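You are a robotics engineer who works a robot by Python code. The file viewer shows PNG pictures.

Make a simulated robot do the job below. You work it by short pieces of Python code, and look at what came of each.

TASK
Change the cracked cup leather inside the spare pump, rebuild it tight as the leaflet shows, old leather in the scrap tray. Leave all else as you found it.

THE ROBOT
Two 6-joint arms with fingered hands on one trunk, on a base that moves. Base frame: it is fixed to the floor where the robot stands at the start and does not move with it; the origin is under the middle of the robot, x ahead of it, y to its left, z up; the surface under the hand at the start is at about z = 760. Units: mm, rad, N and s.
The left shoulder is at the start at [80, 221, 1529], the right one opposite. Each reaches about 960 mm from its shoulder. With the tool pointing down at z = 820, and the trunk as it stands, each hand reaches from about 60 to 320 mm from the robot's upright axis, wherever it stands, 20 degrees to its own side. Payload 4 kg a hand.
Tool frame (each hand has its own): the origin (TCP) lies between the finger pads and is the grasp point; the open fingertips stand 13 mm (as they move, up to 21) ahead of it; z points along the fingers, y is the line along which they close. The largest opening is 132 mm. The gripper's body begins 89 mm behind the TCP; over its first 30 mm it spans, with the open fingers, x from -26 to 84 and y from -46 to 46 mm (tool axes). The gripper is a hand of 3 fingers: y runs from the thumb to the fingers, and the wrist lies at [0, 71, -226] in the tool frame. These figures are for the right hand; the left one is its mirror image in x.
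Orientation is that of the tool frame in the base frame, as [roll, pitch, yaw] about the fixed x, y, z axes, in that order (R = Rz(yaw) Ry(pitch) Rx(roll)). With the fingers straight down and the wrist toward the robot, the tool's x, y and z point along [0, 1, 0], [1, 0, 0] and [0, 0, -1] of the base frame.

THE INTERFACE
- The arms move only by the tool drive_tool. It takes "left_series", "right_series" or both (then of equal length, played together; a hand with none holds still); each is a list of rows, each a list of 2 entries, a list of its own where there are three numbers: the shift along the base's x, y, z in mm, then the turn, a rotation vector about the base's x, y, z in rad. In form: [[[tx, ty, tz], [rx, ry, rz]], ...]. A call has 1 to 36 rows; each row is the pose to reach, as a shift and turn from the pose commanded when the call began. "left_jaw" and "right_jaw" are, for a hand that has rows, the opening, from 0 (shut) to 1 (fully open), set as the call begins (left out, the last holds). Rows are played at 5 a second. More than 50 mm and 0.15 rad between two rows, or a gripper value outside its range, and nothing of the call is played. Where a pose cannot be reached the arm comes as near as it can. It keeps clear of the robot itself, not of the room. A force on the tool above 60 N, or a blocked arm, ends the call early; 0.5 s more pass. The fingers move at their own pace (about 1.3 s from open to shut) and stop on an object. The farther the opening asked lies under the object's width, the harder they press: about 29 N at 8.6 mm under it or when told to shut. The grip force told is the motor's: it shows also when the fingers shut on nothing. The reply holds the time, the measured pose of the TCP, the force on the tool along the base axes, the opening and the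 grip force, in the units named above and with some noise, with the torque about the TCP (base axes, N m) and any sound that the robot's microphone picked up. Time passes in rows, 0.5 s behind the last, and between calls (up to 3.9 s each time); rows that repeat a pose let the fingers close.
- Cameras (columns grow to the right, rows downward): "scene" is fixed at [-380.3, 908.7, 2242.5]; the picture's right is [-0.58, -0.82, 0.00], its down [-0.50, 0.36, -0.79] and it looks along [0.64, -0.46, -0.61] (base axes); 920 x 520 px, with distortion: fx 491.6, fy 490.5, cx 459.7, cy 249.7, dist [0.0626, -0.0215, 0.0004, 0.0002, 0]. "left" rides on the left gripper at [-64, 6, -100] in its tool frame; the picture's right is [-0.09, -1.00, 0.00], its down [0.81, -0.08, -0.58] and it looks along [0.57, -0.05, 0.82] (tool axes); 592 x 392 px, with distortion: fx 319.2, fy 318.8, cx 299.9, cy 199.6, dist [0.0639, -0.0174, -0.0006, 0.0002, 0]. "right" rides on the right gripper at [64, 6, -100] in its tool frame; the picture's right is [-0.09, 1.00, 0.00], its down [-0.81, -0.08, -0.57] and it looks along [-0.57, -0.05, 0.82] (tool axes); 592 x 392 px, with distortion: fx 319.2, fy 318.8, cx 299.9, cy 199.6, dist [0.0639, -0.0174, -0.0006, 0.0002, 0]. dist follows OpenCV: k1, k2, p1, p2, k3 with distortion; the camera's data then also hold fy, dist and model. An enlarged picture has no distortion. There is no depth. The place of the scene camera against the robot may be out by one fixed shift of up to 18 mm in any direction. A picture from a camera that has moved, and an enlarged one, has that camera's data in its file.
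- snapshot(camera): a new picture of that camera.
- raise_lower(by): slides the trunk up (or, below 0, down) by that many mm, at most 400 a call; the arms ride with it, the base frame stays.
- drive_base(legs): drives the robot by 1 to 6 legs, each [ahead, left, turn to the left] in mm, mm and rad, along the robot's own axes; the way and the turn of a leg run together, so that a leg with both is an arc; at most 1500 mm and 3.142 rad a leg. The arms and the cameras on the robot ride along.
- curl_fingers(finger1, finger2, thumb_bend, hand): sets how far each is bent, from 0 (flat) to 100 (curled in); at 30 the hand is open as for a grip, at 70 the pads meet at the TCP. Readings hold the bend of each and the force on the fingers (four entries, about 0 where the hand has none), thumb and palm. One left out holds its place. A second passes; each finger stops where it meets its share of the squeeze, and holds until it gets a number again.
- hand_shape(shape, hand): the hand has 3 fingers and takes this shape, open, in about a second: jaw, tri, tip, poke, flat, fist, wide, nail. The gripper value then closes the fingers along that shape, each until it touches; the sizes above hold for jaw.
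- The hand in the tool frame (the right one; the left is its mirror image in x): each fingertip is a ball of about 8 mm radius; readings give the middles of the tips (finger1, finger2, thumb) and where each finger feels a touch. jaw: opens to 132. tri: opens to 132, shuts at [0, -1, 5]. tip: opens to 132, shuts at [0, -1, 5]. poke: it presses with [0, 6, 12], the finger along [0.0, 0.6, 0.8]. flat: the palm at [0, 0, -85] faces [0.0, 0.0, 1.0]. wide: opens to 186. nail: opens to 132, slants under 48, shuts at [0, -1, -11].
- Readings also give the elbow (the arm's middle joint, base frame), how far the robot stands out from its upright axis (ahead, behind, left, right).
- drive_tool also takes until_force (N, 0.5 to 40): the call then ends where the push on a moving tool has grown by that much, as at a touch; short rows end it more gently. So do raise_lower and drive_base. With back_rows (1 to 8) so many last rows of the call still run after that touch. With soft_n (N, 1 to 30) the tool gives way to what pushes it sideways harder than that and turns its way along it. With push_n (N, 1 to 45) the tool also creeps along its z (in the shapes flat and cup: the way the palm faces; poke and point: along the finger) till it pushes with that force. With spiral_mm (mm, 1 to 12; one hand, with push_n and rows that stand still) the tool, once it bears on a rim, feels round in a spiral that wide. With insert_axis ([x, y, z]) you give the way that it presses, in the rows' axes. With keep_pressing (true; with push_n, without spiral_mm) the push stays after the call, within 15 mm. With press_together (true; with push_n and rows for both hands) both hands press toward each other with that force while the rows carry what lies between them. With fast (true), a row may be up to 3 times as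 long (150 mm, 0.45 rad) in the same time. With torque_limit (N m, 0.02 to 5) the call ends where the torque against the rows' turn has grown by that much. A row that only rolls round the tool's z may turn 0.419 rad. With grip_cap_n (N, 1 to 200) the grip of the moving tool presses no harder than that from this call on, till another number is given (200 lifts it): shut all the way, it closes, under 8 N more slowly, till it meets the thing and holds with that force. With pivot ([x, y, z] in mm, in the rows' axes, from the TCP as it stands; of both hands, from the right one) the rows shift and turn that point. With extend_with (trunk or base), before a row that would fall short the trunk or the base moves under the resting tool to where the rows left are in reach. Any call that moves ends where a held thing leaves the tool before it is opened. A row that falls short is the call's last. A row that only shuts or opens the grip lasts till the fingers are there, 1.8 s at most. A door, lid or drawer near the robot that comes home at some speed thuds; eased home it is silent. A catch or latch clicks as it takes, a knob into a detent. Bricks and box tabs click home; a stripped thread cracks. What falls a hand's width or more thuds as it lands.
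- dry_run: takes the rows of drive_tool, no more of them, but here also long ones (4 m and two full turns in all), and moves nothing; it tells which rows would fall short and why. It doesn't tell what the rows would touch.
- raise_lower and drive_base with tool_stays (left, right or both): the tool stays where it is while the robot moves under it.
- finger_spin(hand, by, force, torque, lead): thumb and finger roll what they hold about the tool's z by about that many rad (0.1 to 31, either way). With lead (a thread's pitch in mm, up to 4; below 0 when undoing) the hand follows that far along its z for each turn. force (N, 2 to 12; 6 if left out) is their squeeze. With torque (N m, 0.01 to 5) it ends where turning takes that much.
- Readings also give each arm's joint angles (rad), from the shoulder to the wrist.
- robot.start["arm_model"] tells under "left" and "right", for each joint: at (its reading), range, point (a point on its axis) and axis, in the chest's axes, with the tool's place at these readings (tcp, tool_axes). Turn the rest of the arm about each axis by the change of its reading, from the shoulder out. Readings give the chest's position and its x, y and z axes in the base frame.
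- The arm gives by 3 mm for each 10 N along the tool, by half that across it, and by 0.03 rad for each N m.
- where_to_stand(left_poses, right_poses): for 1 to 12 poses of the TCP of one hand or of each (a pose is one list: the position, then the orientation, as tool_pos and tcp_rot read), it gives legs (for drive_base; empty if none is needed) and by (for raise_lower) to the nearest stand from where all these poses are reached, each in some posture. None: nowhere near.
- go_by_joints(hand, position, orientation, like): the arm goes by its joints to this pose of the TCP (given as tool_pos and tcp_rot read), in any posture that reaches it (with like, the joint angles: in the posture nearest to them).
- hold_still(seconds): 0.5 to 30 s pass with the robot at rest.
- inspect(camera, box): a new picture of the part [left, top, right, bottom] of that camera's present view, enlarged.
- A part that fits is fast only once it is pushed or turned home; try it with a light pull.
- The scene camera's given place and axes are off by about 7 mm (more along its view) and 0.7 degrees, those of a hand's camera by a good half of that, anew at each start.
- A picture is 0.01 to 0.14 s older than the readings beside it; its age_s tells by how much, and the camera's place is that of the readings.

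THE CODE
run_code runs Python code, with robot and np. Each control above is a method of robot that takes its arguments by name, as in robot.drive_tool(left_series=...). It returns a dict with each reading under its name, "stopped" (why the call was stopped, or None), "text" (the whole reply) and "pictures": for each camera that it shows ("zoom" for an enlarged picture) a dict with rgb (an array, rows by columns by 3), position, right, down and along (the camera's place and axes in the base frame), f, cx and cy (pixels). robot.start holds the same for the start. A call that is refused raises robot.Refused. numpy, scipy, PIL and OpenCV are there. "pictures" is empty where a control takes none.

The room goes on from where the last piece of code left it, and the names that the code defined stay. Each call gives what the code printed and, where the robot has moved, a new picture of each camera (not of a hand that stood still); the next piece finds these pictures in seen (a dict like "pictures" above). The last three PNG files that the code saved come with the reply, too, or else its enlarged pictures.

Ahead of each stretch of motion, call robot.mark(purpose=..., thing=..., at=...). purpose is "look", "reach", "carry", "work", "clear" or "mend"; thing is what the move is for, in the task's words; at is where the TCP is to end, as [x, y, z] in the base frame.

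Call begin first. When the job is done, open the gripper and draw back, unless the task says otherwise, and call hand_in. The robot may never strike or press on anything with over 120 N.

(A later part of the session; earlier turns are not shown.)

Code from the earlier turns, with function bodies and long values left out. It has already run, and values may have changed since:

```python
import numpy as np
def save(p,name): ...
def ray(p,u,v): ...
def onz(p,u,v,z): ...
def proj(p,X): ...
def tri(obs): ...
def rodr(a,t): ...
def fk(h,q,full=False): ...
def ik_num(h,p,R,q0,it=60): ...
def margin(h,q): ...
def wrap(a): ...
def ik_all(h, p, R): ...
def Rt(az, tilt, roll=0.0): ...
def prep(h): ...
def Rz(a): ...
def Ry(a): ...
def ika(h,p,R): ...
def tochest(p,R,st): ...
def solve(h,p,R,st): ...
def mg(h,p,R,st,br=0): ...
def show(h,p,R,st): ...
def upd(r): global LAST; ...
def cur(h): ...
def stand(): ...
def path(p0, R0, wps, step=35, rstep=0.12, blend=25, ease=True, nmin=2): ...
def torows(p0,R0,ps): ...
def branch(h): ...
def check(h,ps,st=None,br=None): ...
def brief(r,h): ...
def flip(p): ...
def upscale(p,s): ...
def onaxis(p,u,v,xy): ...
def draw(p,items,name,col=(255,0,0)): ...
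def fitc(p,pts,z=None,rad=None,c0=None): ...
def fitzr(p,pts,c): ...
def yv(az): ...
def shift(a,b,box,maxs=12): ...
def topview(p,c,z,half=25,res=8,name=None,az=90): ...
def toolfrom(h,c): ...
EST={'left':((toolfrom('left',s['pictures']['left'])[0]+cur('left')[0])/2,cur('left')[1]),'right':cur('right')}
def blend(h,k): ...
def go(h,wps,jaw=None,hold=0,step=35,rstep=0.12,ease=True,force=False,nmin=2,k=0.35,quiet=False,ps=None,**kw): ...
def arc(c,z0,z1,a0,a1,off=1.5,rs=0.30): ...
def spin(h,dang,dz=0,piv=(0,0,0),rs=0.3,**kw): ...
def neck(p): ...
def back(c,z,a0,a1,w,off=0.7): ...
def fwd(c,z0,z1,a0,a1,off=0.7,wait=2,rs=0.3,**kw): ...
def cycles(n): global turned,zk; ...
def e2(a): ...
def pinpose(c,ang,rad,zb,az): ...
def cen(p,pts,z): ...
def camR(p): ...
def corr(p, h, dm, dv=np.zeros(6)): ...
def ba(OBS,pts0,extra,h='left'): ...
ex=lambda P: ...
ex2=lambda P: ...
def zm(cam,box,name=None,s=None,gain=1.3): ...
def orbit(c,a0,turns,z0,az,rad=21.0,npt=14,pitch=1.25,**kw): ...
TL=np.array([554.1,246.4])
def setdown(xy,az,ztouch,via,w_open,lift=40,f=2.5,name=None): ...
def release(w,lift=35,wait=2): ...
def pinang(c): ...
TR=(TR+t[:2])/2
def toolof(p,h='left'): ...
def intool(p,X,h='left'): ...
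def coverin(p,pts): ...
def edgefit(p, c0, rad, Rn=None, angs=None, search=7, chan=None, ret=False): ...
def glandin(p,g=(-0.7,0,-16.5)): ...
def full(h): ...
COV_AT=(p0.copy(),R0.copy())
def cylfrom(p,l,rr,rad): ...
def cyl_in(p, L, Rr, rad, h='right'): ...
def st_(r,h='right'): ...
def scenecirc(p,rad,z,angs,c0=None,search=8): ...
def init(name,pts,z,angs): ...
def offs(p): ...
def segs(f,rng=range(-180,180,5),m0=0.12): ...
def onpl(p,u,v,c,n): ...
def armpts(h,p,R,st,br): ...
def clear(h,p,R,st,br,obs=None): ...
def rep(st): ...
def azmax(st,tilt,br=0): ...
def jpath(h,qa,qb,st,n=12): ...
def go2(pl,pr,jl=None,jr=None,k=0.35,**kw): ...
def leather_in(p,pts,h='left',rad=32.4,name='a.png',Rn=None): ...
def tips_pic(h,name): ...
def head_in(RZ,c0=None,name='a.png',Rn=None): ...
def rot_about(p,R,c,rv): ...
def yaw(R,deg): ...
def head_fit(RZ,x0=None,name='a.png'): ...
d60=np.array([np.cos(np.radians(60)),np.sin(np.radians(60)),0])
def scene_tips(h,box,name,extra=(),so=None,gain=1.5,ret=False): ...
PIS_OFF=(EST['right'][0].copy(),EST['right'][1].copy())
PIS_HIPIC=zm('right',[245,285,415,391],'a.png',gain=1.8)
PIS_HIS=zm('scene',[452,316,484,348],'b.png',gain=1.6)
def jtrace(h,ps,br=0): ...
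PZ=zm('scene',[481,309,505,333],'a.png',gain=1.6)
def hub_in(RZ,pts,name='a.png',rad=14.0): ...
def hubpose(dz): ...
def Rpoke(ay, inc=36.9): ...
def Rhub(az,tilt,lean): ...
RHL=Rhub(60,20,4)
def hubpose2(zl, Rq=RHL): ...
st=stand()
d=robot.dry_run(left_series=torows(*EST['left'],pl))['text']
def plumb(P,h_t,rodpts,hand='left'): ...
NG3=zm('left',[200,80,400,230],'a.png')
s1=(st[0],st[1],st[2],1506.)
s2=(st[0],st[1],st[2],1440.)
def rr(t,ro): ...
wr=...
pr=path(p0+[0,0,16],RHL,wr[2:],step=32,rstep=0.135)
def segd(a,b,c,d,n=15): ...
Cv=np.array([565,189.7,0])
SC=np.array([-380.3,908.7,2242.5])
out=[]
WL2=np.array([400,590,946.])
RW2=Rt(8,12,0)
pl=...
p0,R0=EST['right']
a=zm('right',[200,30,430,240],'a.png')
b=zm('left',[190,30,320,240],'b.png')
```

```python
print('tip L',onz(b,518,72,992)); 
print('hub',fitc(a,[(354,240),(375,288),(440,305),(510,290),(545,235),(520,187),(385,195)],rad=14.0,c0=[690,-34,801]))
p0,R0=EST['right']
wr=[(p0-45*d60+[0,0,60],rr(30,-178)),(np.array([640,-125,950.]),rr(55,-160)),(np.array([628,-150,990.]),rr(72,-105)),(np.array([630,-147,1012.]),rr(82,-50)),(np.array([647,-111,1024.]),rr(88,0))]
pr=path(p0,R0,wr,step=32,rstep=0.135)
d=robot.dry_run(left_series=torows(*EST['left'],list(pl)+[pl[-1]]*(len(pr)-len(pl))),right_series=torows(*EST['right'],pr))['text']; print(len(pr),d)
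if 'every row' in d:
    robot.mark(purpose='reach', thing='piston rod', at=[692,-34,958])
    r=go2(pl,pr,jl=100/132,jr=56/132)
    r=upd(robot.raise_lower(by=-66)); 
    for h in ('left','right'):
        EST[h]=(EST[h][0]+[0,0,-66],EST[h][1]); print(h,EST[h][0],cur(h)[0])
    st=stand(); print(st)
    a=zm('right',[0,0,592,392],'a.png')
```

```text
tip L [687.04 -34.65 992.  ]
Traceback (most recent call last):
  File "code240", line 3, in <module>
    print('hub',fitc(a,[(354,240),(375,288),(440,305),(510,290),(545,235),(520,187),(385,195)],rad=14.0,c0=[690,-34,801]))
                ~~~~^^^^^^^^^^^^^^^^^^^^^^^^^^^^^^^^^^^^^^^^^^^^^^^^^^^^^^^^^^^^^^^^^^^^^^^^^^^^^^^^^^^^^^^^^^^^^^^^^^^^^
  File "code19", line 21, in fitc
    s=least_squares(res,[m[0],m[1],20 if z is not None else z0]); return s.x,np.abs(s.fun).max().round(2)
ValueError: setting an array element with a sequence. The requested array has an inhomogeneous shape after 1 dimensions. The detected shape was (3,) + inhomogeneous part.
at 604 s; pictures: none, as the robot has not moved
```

```python
print('hub',fitc(a,[(354,240),(375,288),(440,305),(510,290),(545,235),(520,187),(385,195)],rad=14.0,c0=801))
p0,R0=EST['right']
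wr=[(p0-45*d60+[0,0,60],rr(30,-178)),(np.array([640,-125,950.]),rr(55,-160)),(np.array([628,-150,990.]),rr(72,-105)),(np.array([630,-147,1012.]),rr(82,-50)),(np.array([647,-111,1024.]),rr(88,0))]
pr=path(p0,R0,wr,step=32,rstep=0.135)
d=robot.dry_run(left_series=torows(*EST['left'],list(pl)+[pl[-1]]*(len(pr)-len(pl))),right_series=torows(*EST['right'],pr))['text']; print(len(pr),d)
if 'every row' in d:
    robot.mark(purpose='reach', thing='piston rod', at=[692,-34,958])
    r=go2(pl,pr,jl=100/132,jr=56/132)
    r=upd(robot.raise_lower(by=-66)); 
    for h in ('left','right'):
        EST[h]=(EST[h][0]+[0,0,-66],EST[h][1]); print(h,EST[h][0],cur(h)[0])
    st=stand(); print(st)
    a=zm('right',[0,0,592,392],'a.png')
```

```text
hub (array([687.69, -33.45, 800.58]), np.float64(0.55))
29 every row is in reach
left fingertips at the last pose, as now bent (base frame): [[396.0, 536.0, 939.0], [419.0, 539.0, 944.0], [392.0, 643.0, 942.0]]
right fingertips at the last pose, as now bent (base frame): [[670.0, -117.0, 1034.0], [669.0, -118.0, 1011.0], [628.0, -95.0, 1022.0]]
left err [-0.5 -0.6 -0.6]
t 610.3 stop None | pos [399.5 589.4 945.4] x [0.97 0.14 0.21] z [ 0.21  0.03 -0.98] F [0.0, 0.9, 1.1] T [-0.01, -0.04, 0.01] w 99.6 gf 0.0 ff [0.0, 0.0, 0.0, 0.1, 0.0, 0.0]
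   > left joints allow a turn about the tool's z of: [0.175, -1.745]
   > right joints allow a turn about the tool's z of: [3.142, -2.793]
right err [-0.8  2.1 -1.5]
t 610.3 stop None | pos [ 646.2 -108.9 1022.5] x [0.02 0.03 1.  ] z [ 0.5   0.87 -0.04] F [0.9, -0.2, -0.5] T [-0.02, 0.01, 0.02] w 55.9 gf 0.1 ff [0.0, 0.0, 0.0, 0.0, 0.0, 0.0]
   > left joints allow a turn about the tool's z of: [0.175, -1.745]
   > right joints allow a turn about the tool's z of: [3.142, -2.793]
left [399.82 589.79 879.79] [398.2 588.6 879.1]
right [ 646.72 -110.27  957.48] [ 646.3 -110.   958.7]
(171.6, -110.1, np.float64(0.0018999977136716188), 1443.1)
at 612 s; pictures: scene, right, left, a.png
```

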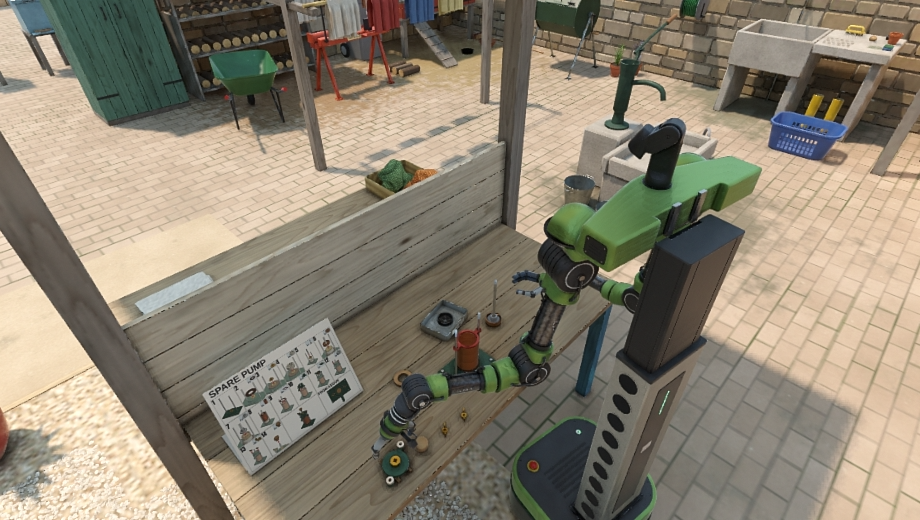

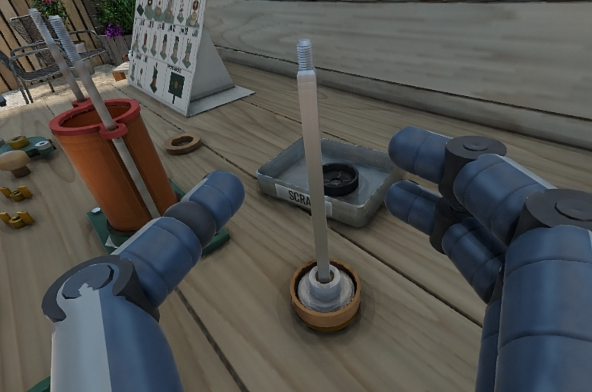

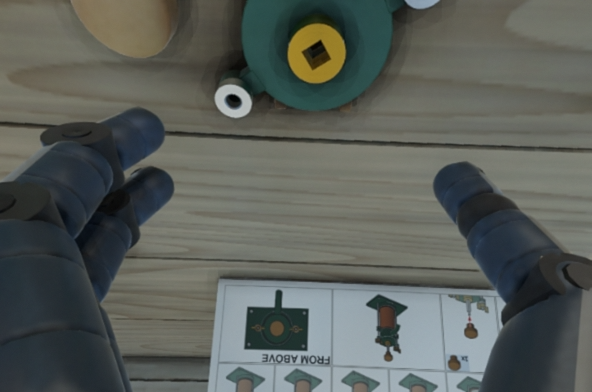

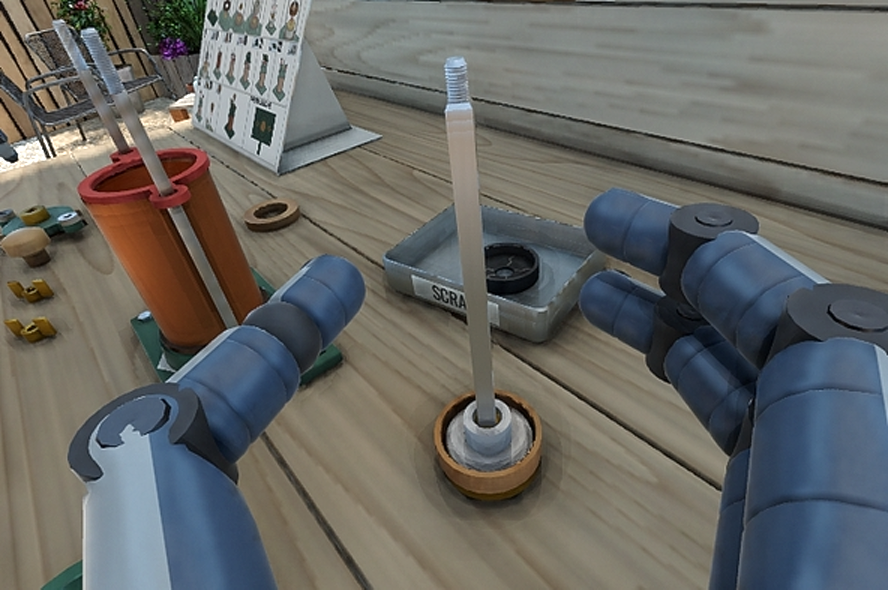

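```python
a=zm('right',[270,25,350,105],'a.png')
b=zm('right',[270,240,380,340],'b.png')
save(PZ,'c.png')
```

```text
at 612 s; pictures: a.png, b.png, c.png
```

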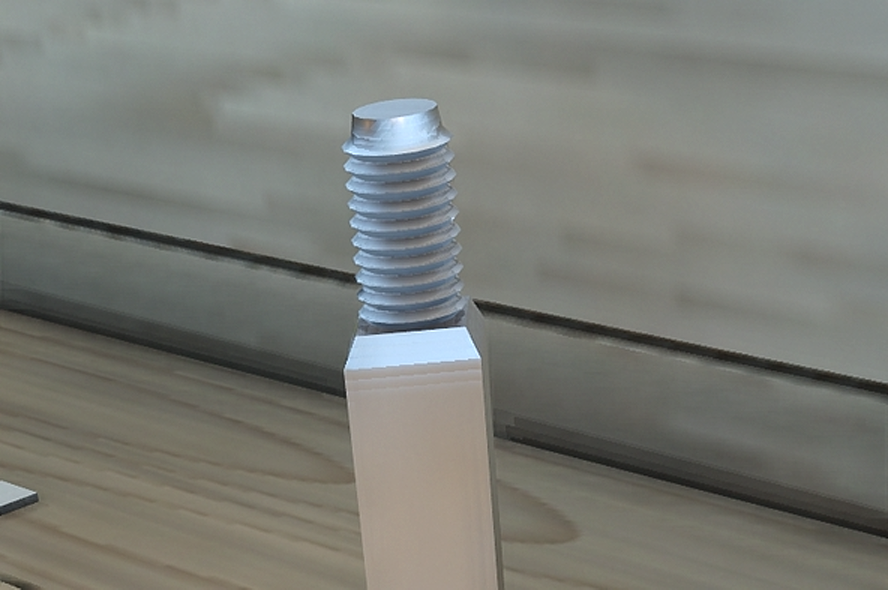

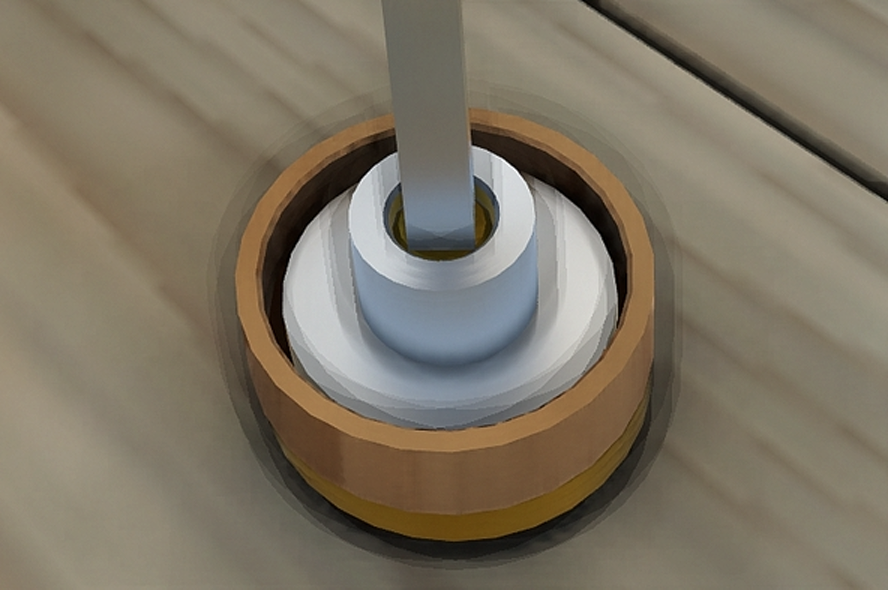

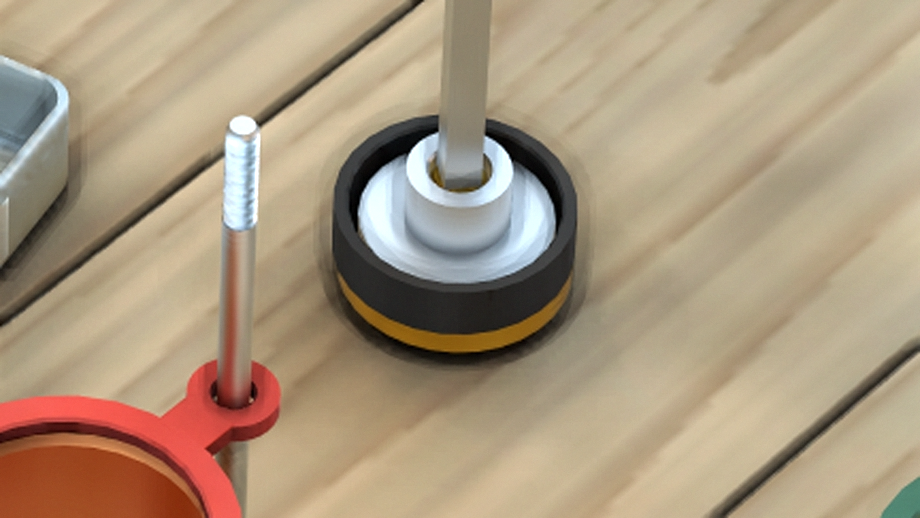

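```python
hb=fitc(b,[(348,215),(365,265),(410,288),(460,290),(510,268),(536,222),(515,168),(380,163)],rad=14.0,c0=801); print(hb)
lb=fitc(b,[(236,290),(270,385),(350,440),(440,452),(540,430),(620,375),(655,280),(620,175),(540,122),(370,122),(280,180)],rad=32.4,c0=788); print(lb)
print('hub at z',fitc(b,[(348,215),(365,265),(410,288),(460,290),(510,268),(536,222),(515,168),(380,163)],z=800.6))
tp,tR=toolof(a,'right')
ray=np.array(onz(a,394,110,992.)); print('tip',ray, 'cam',a['position'], 'az',np.degrees(np.arctan2(*(ray-a['position'])[[1,0]])))
print('tool',tp,EST['right'][0])
for X in (np.r_[lb[0][:2],958],np.r_[ray[:2],958]): print(tR.T@(X-tp))
```

```text
(array([690.8 , -37.14, 802.44]), np.float64(0.33))
(array([691.59, -35.31, 787.97]), np.float64(0.72))
hub at z (array([691.56, -35.84,  14.11]), np.float64(0.33))
tip [691.36 -32.54 992.  ] cam [ 597.6  -196.92 1028.55] az 60.30081347217087
tool [ 645.89 -110.14  958.48] [ 646.72 -110.27  957.48]
[ 2.9   2.28 87.61]
[ 2.98  0.69 89.9 ]
at 612 s; pictures: none, as the robot has not moved
```

```python
RP=Rt(58,88,0)
G=np.array([690.4,-39.0,958.])
robot.mark(purpose='reach', thing='piston rod', at=list(G))
r=go('right',[(G,RP)],step=22,jaw=36/132)
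a=zm('right',[200,0,430,392],'a.png')
st_(r)
```

```text
rows 5 margin 0.28 err [-0.5  1.3  0.8] [-3. -2.  1.]
t 613.3 stop None | pos [689.9 -37.7 958.8] x [0.02 0.03 1.  ] z [ 0.53  0.85 -0.04] F [-0.3, 0.4, 0.1] T [-0.02, 0.03, 0.01] w 36.9 gf 0.0 ff [0.0, 0.0, 0.0, 0.0, 0.1, 0.1]
   > right joints allow a turn about the tool's z of: [1.92, -2.618]
   tips [[11.9, 25.1, 4.1], [-12.1, 25.3, 4.6], [0.4, -28.1, 4.6]] mean None
at 613 s; pictures: scene, right, a.png
```

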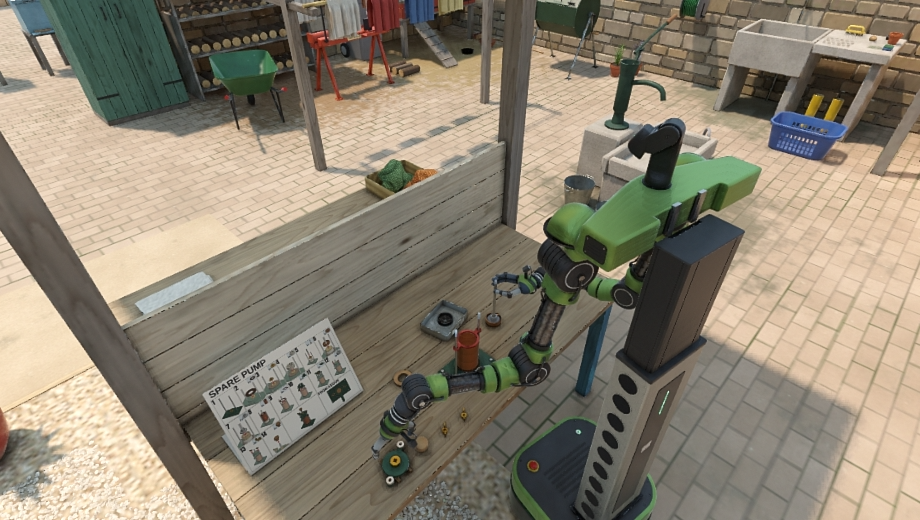

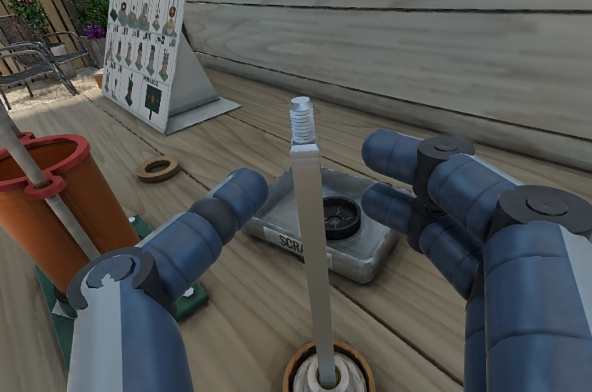

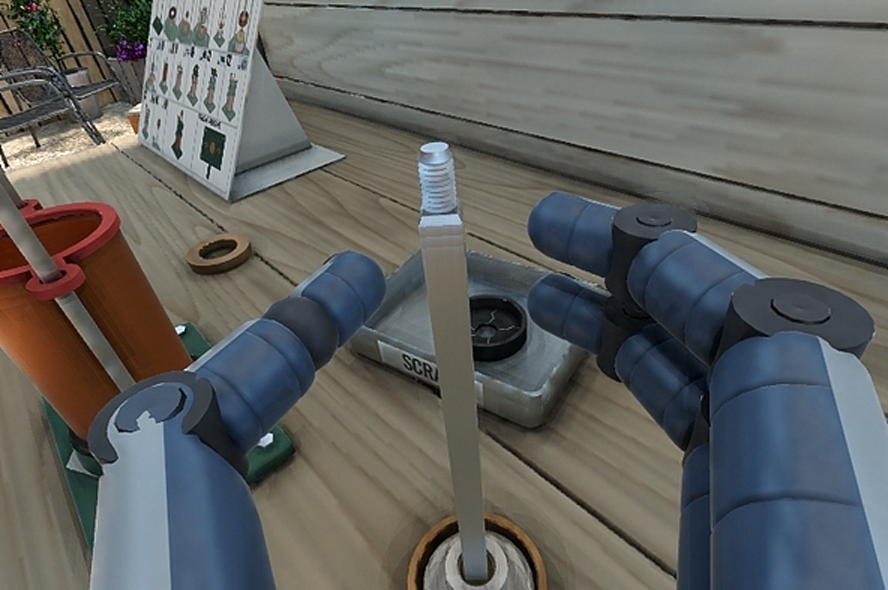

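```python
tp,tR=toolof(a,'right')
t1=np.array(onz(a,434,148,992.)); h1=np.array(onz(a,476,563,801.))
print(t1,h1,tR.T@(t1-tp),tR.T@(h1-tp), tR.T@(np.r_[h1[:2],958]-tp))
b=zm('right',[245,285,415,391],'b.png'); save(PIS_HIPIC,'c.png')
```

```text
Traceback (most recent call last):
  File "code245", line 3, in <module>
    t1=np.array(onz(a,434,148,992.)); h1=np.array(onz(a,476,563,801.))
                ~~~^^^^^^^^^^^^^^^^
  File "code5", line 14, in onz
    o,d=ray(p,u,v); return o+d*(z-o[2])/d[2]
        ~~~^^^^^^^
TypeError: 'numpy.ndarray' object is not callable
at 613 s; pictures: none, as the robot has not moved
```

```python
import cv2
def ray(p,u,v):
    fx=p['f']; fy=p.get('fy') or fx
    x=(u-p['cx'])/fx; y=(v-p['cy'])/fy
    ds=p.get('dist')
    if ds is not None and np.any(np.array(ds,float)!=0):
        K=np.array([[fx,0,p['cx']],[0,fy,p['cy']],[0,0,1.]])
        x,y=cv2.undistortPoints(np.array([[[u,v]]],float),K,np.array(ds,float)).ravel()
    d=np.array(p['along'],float)+x*np.array(p['right'],float)+y*np.array(p['down'],float)
    return np.array(p['position'],float),d/np.linalg.norm(d)
print(proj(a,onz(a,434,148,992.)), proj(NG3,onz(NG3,446,232,991.5)), onz(NG3,446,232,991.5), proj(seen['scene'],onz(seen['scene'],100,400,760.)))
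tp,tR=toolof(a,'right')
t1=np.array(onz(a,434,148,992.)); h1=np.array(onz(a,476,563,801.))
print(t1,h1,tR.T@(t1-tp),tR.T@(h1-tp), tR.T@(np.r_[h1[:2],958]-tp))
b=zm('right',[245,285,415,391],'b.png'); save(PIS_HIPIC,'c.png')
```

```text
[[433.98 148.04]] [[446.14 231.98]] [688.22 -34.45 991.5 ] [[100.01 400.03]]
[690.49 -32.39 992.  ] [691.74 -33.71 801.  ] [32.37 -1.78  4.28] [-158.51   -0.24   10.88] [-1.62 -0.07  5.08]
at 613 s; pictures: b.png, c.png
```

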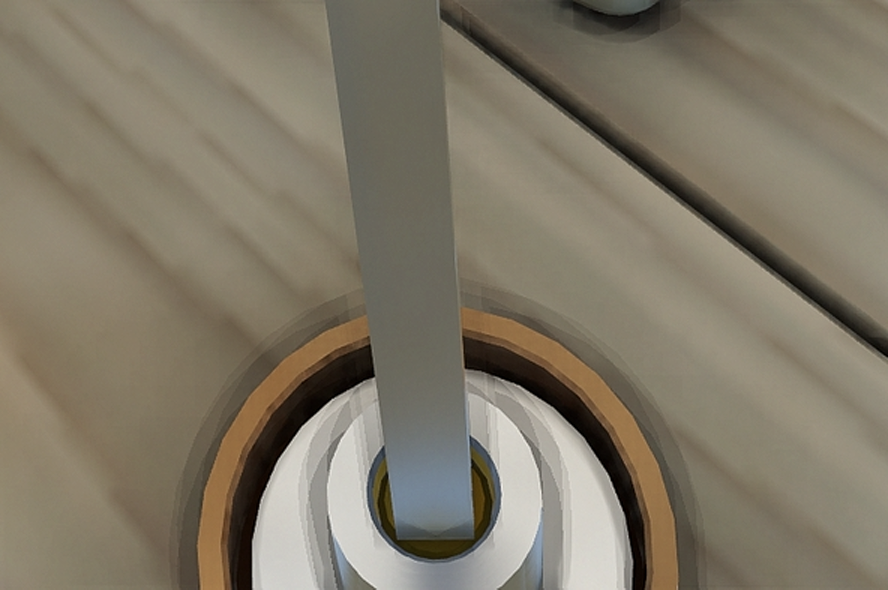

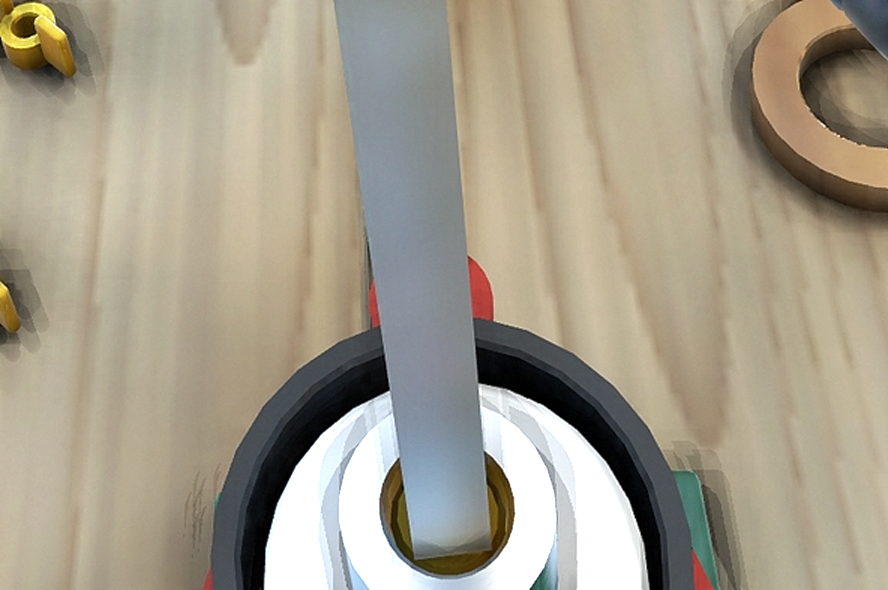

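```python
def flat_az(P,u1,u2,z):
    A=np.array(onz(P,*u1,z)); B=np.array(onz(P,*u2,z)); e=B-A
    return round(float(np.degrees(np.arctan2(e[1],e[0]))+90),1), round(float(np.linalg.norm(e)),1)
print(flat_az(b,(397,540),(473,539),799.), flat_az(PIS_HIPIC,(413,558),(492,549),1131.6-159))
c=zm('right',[270,125,340,185],'c.png')
```

```text
(56.6, 9.8) (104.4, 10.2)
at 613 s; pictures: c.png
```

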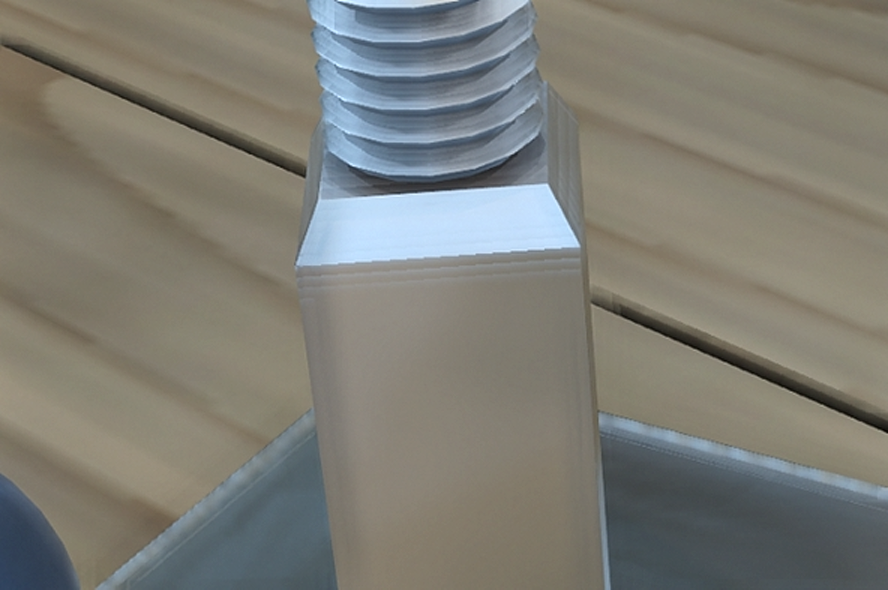

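```python
p0,R0=EST['right']
RP=Rt(57,88,0)
G=p0+1.3*R0[:,1]
r=go('right',[(G,RP)],jaw=0,hold=3,grip_cap_n=10)
st_(r)
r=go('right',None,ps=[(EST['right'][0],RP)]*3,jaw=0,grip_cap_n=200)
st_(r)
a=zm('right',[245,285,415,391],'a.png')
c=zm('right',[230,80,400,250],'c.png')
```

```text
rows 5 margin 0.48 err [-1.03  0.13 -0.98] [-3. -2.  1.]
t 614.8 stop None | pos [690.3 -39.1 957.3] x [0.02 0.03 1.  ] z [ 0.54  0.84 -0.04] F [0.2, -1.0, -0.1] T [0.01, -0.02, 0.01] w 8.4 gf 4.4 ff [0.5, 0.5, 0.1, 0.1, 0.4, 0.0]
   > right joints allow a turn about the tool's z of: [1.92, -2.618]
   tips [[12.4, 7.7, 5.4], [-11.9, 8.2, 6.0], [1.2, -17.8, 4.2]] mean [-0.37, -0.01, 0.21]
rows 3 margin 0.49 err [-0.87  0.49 -0.64] [-3. -4. -1.]
t 615.5 stop None | pos [690.1 -38.7 957.3] x [0.01 0.03 1.  ] z [ 0.55  0.84 -0.04] F [-0.2, 0.9, -0.1] T [0.01, 0.01, 0.0] w 10.0 gf 28.2 ff [13.2, 12.6, 0.0, 0.0, 26.2, 0.0]
   > right joints allow a turn about the tool's z of: [1.92, -2.618]
   tips [[12.4, 5.9, 4.1], [-11.1, 5.8, 4.7], [-0.4, -14.2, 1.0]] mean [-0.13, 0.62, 0.06]
at 616 s; pictures: scene, right, a.png, c.png
```

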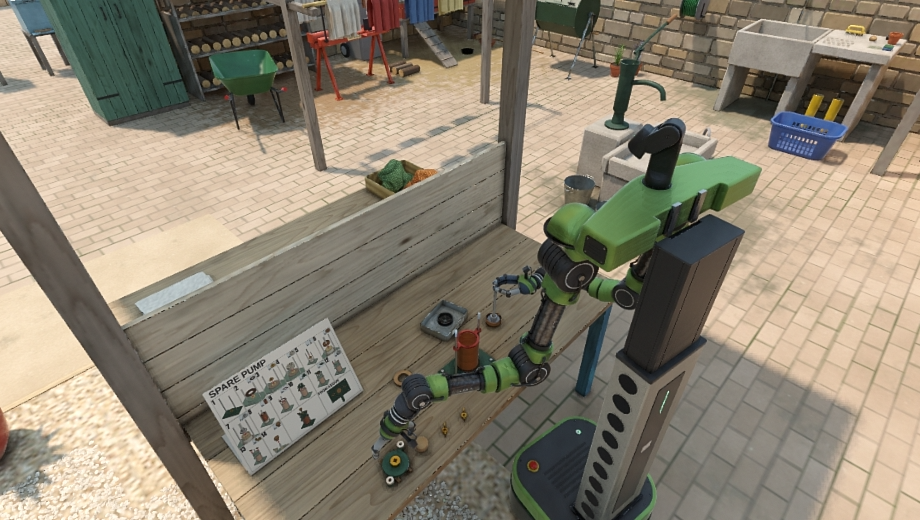

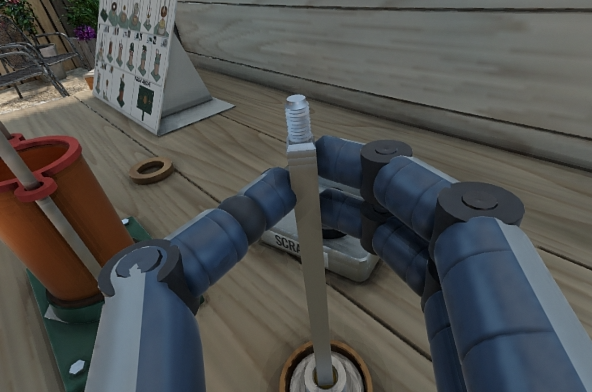

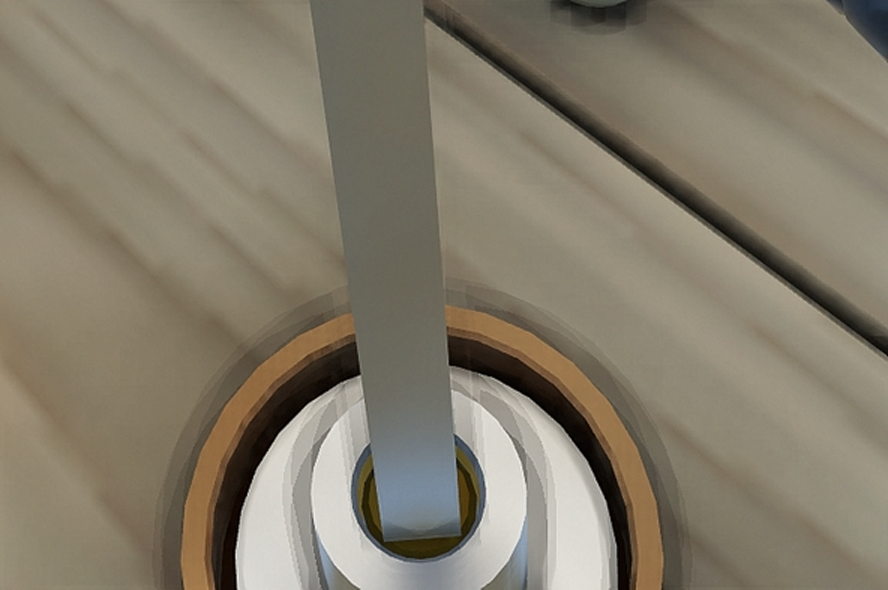

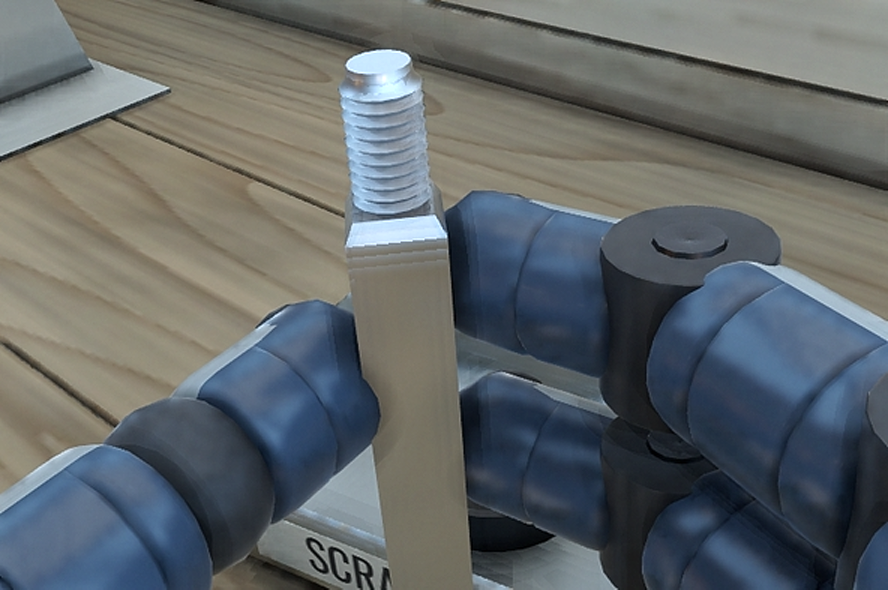

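```python
p0,R0=EST['right']; PG=p0.copy()
robot.mark(purpose='carry', thing='piston', at=list(PIS_OFF[0]))
r=go('right',[(p0+[0,0,40],RP)],step=12,hold=1)
PH1=zm('right',[245,285,415,391],'a.png')
print(shift(a,PH1,[300,420,540,585],maxs=40), shift(PIS_HIPIC,PH1,[330,420,560,585],maxs=60))
b=zm('scene',[470,265,530,335],'b.png')
```

```text
rows 6 margin 0.49 err [-0.06 -0.18 -1.81] [-2. -3. -0.]
t 617.0 stop None | pos [690.6 -39.2 995.9] x [0.02 0.03 1.  ] z [ 0.55  0.84 -0.04] F [0.2, 0.1, -6.3] T [-0.01, 0.02, 0.0] w 9.9 gf 28.7 ff [13.1, 12.8, 0.1, 0.0, 25.8, 0.1]
   > right joints allow a turn about the tool's z of: [1.92, -2.793]
(array([ 1.75, -0.29]), 0.99) (array([-27.24, -16.33]), 0.954)
at 617 s; pictures: scene, right, a.png, b.png
```

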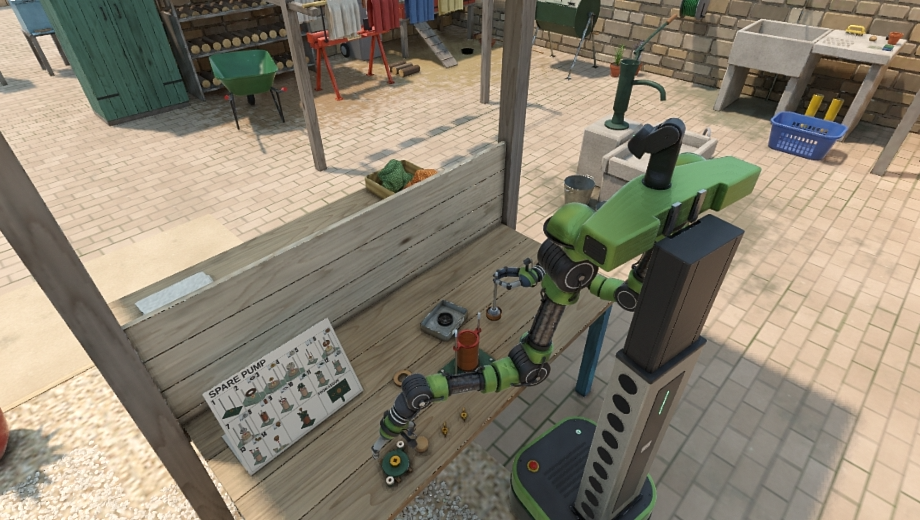

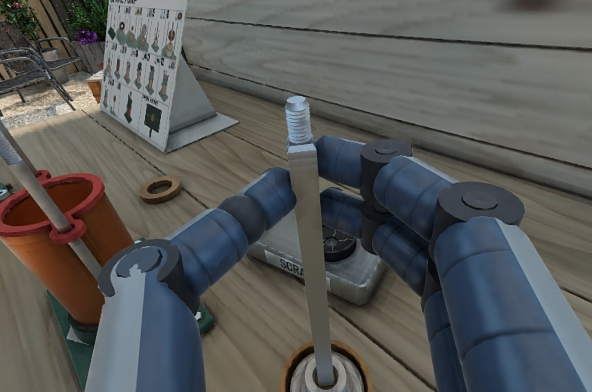

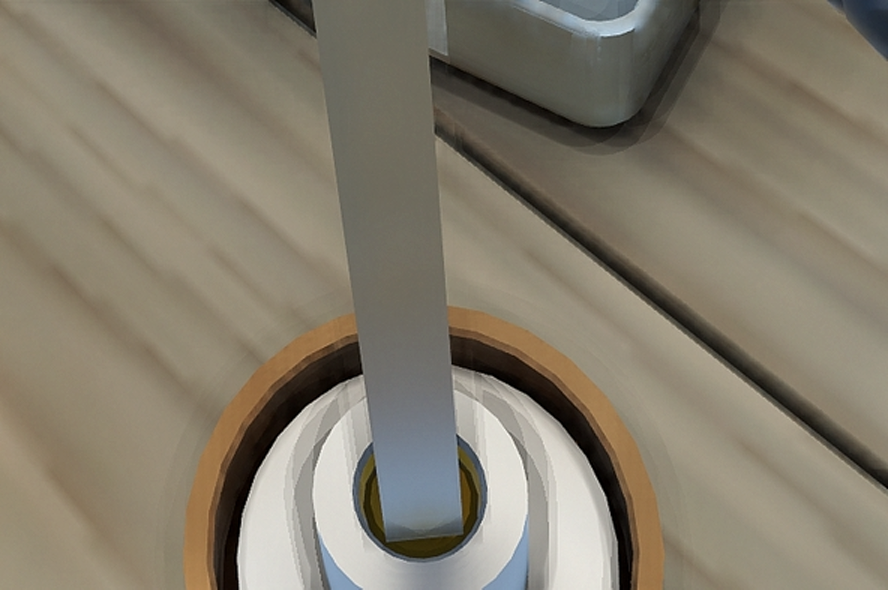

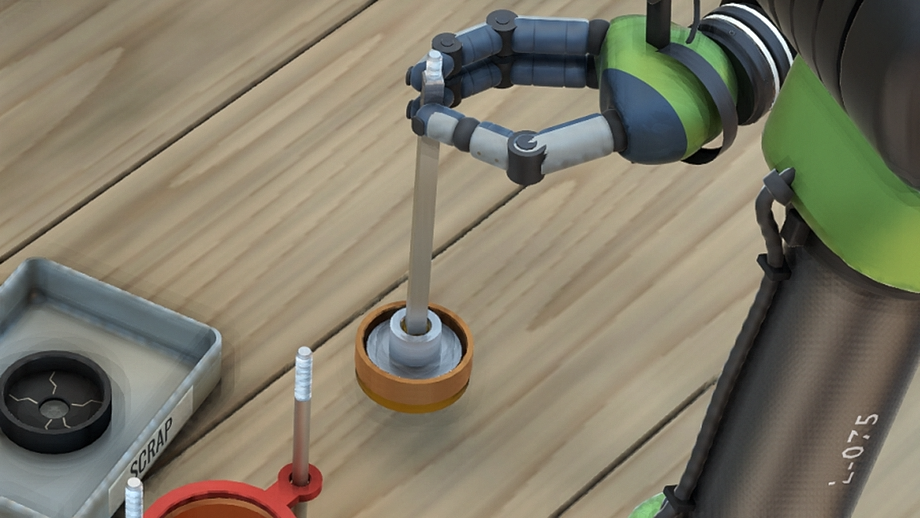

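```python
tp,tR=toolof(PH1,'right'); 
print('flats',flat_az(PH1,(386,541),(464,533),tp[2]-159), np.degrees(np.arctan2(tR[1,2],tR[0,2])))
RPP=Rt(97.5,88,0)
PH=np.array([571.3,185.6,1142.])
e10=np.array([np.cos(np.radians(10.8)),np.sin(np.radians(10.8)),0])
wps=[(np.array([692,-20,1085.]),Rt(62,88,0)),(np.array([680,130,1142.]),Rt(85,88,0)),(PH+80*e10,Rt(95,88,0)),(PH+30*e10,RPP),(PH,RPP)]
pr=path(*EST['right'],wps,step=24,rstep=0.08)
print(len(pr),np.round(check('right',pr),2))
print([round(min(np.linalg.norm(p[:2]-TR[:2]),np.linalg.norm(p[:2]-TL[:2]))) for p,R in pr])
d=robot.dry_run(right_series=torows(*EST['right'],pr))['text']; print(d)
if 'every row' in d:
    r=go('right',None,ps=list(pr)+[pr[-1]])
    PH2=zm('right',[245,285,415,391],'a.png')
    b=zm('scene',[452,316,484,348],'b.png')
    c=zm('scene',[435,270,505,360],'c.png')
```

```text
flats (60.2, 10.0) 57.129665180915126
18 [0.48 0.46 0.44 0.42 0.41 0.39 0.36 0.34 0.32 0.29 0.27 0.25 0.24 0.22 0.21 0.21 0.22 0.23]
[204, 200, 196, 193, 178, 160, 144, 129, 117, 108, 104, 96, 95, 99, 84, 67, 56, 53]
every row is in reach
right fingertips at the last pose, as now bent (base frame): [[577.0, 191.0, 1154.0], [577.0, 190.0, 1130.0], [558.0, 186.0, 1142.0]]
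rows 19 margin 0.21 err [1.6 1.7 1.2] [-2.  9. -4.]
t 621.0 stop None | pos [ 572.9  187.3 1143.2] x [0.   0.04 1.  ] z [-0.13  0.99 -0.04] F [-0.8, -0.8, -5.6] T [-0.01, -0.05, 0.02] w 9.7 gf 29.4 ff [13.2, 12.3, 0.0, 0.0, 25.4, 0.0]
   > right joints allow a turn about the tool's z of: [2.443, -3.316]
at 622 s; pictures: scene, right, a.png, b.png, c.png
```

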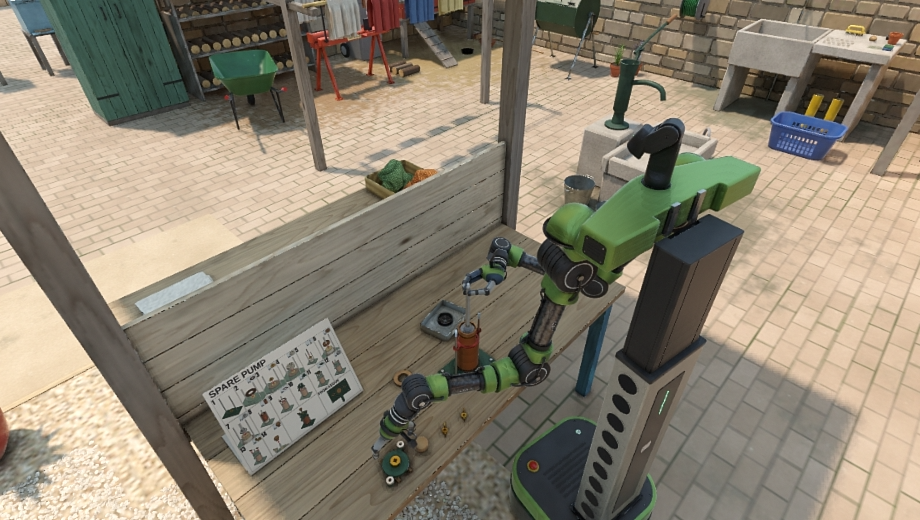

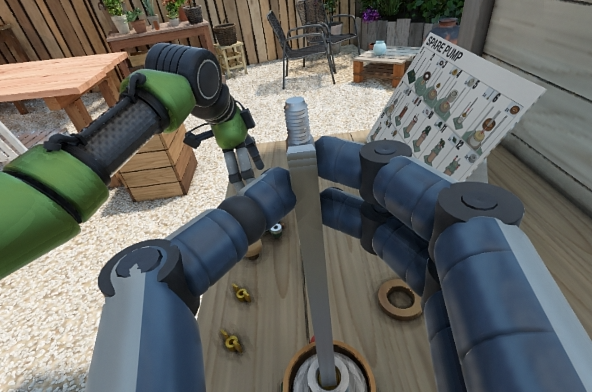

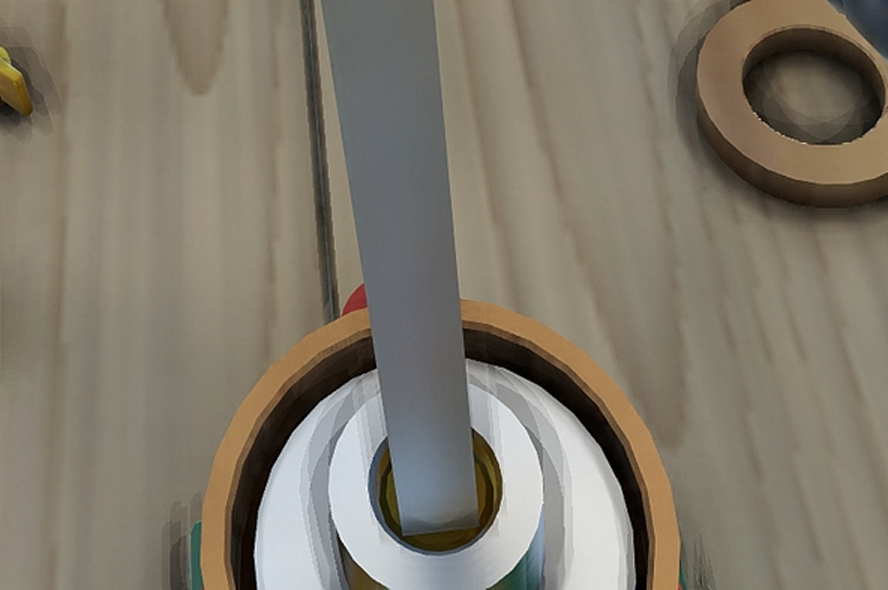

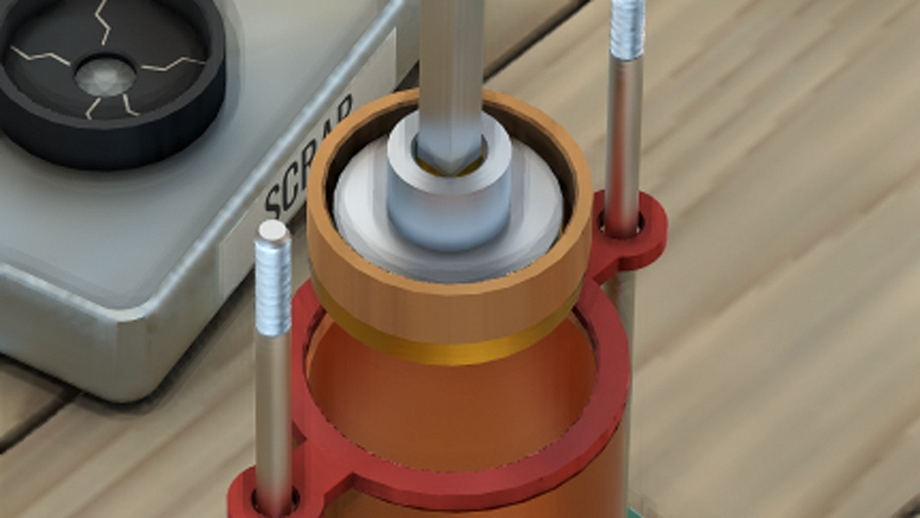

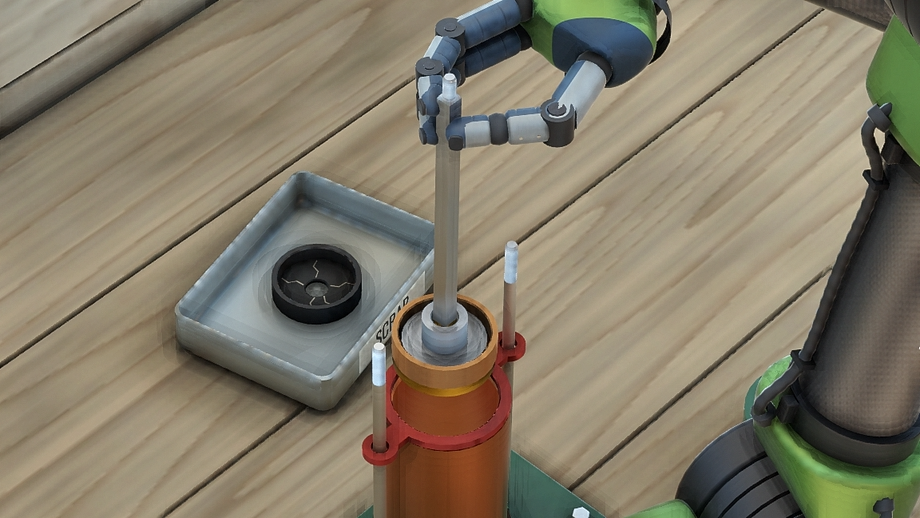

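```python
zt=np.mean([cur('right')[0][2],EST['right'][0][2],toolof(PH2,'right')[0][2]]); print(zt)
g=fitc(b,[(305,372),(322,418),(365,455),(420,472),(480,471),(540,450),(580,415),(597,365),(585,322),(320,322)],z=916.); print('gasket',g)
l=fitc(b,[(307,190),(325,240),(370,277),(440,294),(510,283),(565,250),(592,195),(570,137),(510,97),(385,97),(330,135)],z=zt-170.3); print('lip',l)
e=g[0][:2]-l[0][:2]; print('move by',e)
g2=edgefit(b,np.r_[g[0][:2],916.],g[0][2],angs=range(60,250,5),search=5); l2=edgefit(b,np.r_[l[0][:2],zt-170.3],l[0][2],angs=range(0,360,6),search=5); print(g2,l2)
save(PIS_HIS,'c.png')
print('ref shift',shift(PIS_HIS,b,[380,140,520,300],maxs=70))
tp,tR=toolof(PH2,'right'); print('flats',flat_az(PH2,(402,535),(480,526),tp[2]-159), np.degrees(np.arctan2(tR[1,2],tR[0,2])))
```

```text
1142.9629305910478
gasket (array([574.48, 196.74,  33.39]), np.float64(0.81))
lip (array([575.97, 196.74,  31.86]), np.float64(0.48))
move by [-1.49  0.  ]
(array([556.96, 210.05, 942.21]), 0.51) (array([568.1 , 202.53, 983.22]), 0.34)
ref shift (array([ -3.55, -38.37]), 0.956)
flats (101.0, 10.1) 97.5148904803984
at 622 s; pictures: c.png
```

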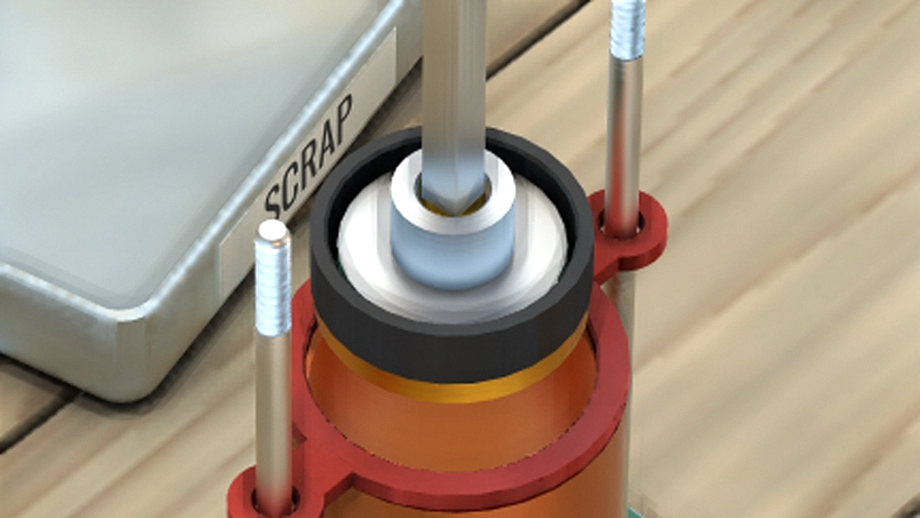

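```python
p0,R0=EST['right']; print(p0)
q=p0[:2]+[-1.8,0.1]
r=go('right',[(np.r_[q,1130.],RPP),(np.r_[q,1088.],RPP)],step=5,until_force=2.5)
a=zm('right',[245,285,415,391],'a.png')
b=zm('scene',[452,322,484,354],'b.png')
```

```text
[ 571.86  186.19 1142.42]
rows 12 margin 0.23 err [ 0.44 -1.49  1.4 ] [-0.  8. -1.]
t 624.8 stop None | pos [ 570.5  184.8 1089.4] x [0.   0.04 1.  ] z [-0.13  0.99 -0.03] F [0.8, 0.1, -6.2] T [0.01, -0.05, -0.02] w 9.8 gf 28.5 ff [13.5, 12.6, 0.1, 0.1, 26.0, 0.0]
   > right joints allow a turn about the tool's z of: [2.618, -3.142]
at 625 s; pictures: scene, right, a.png, b.png
```

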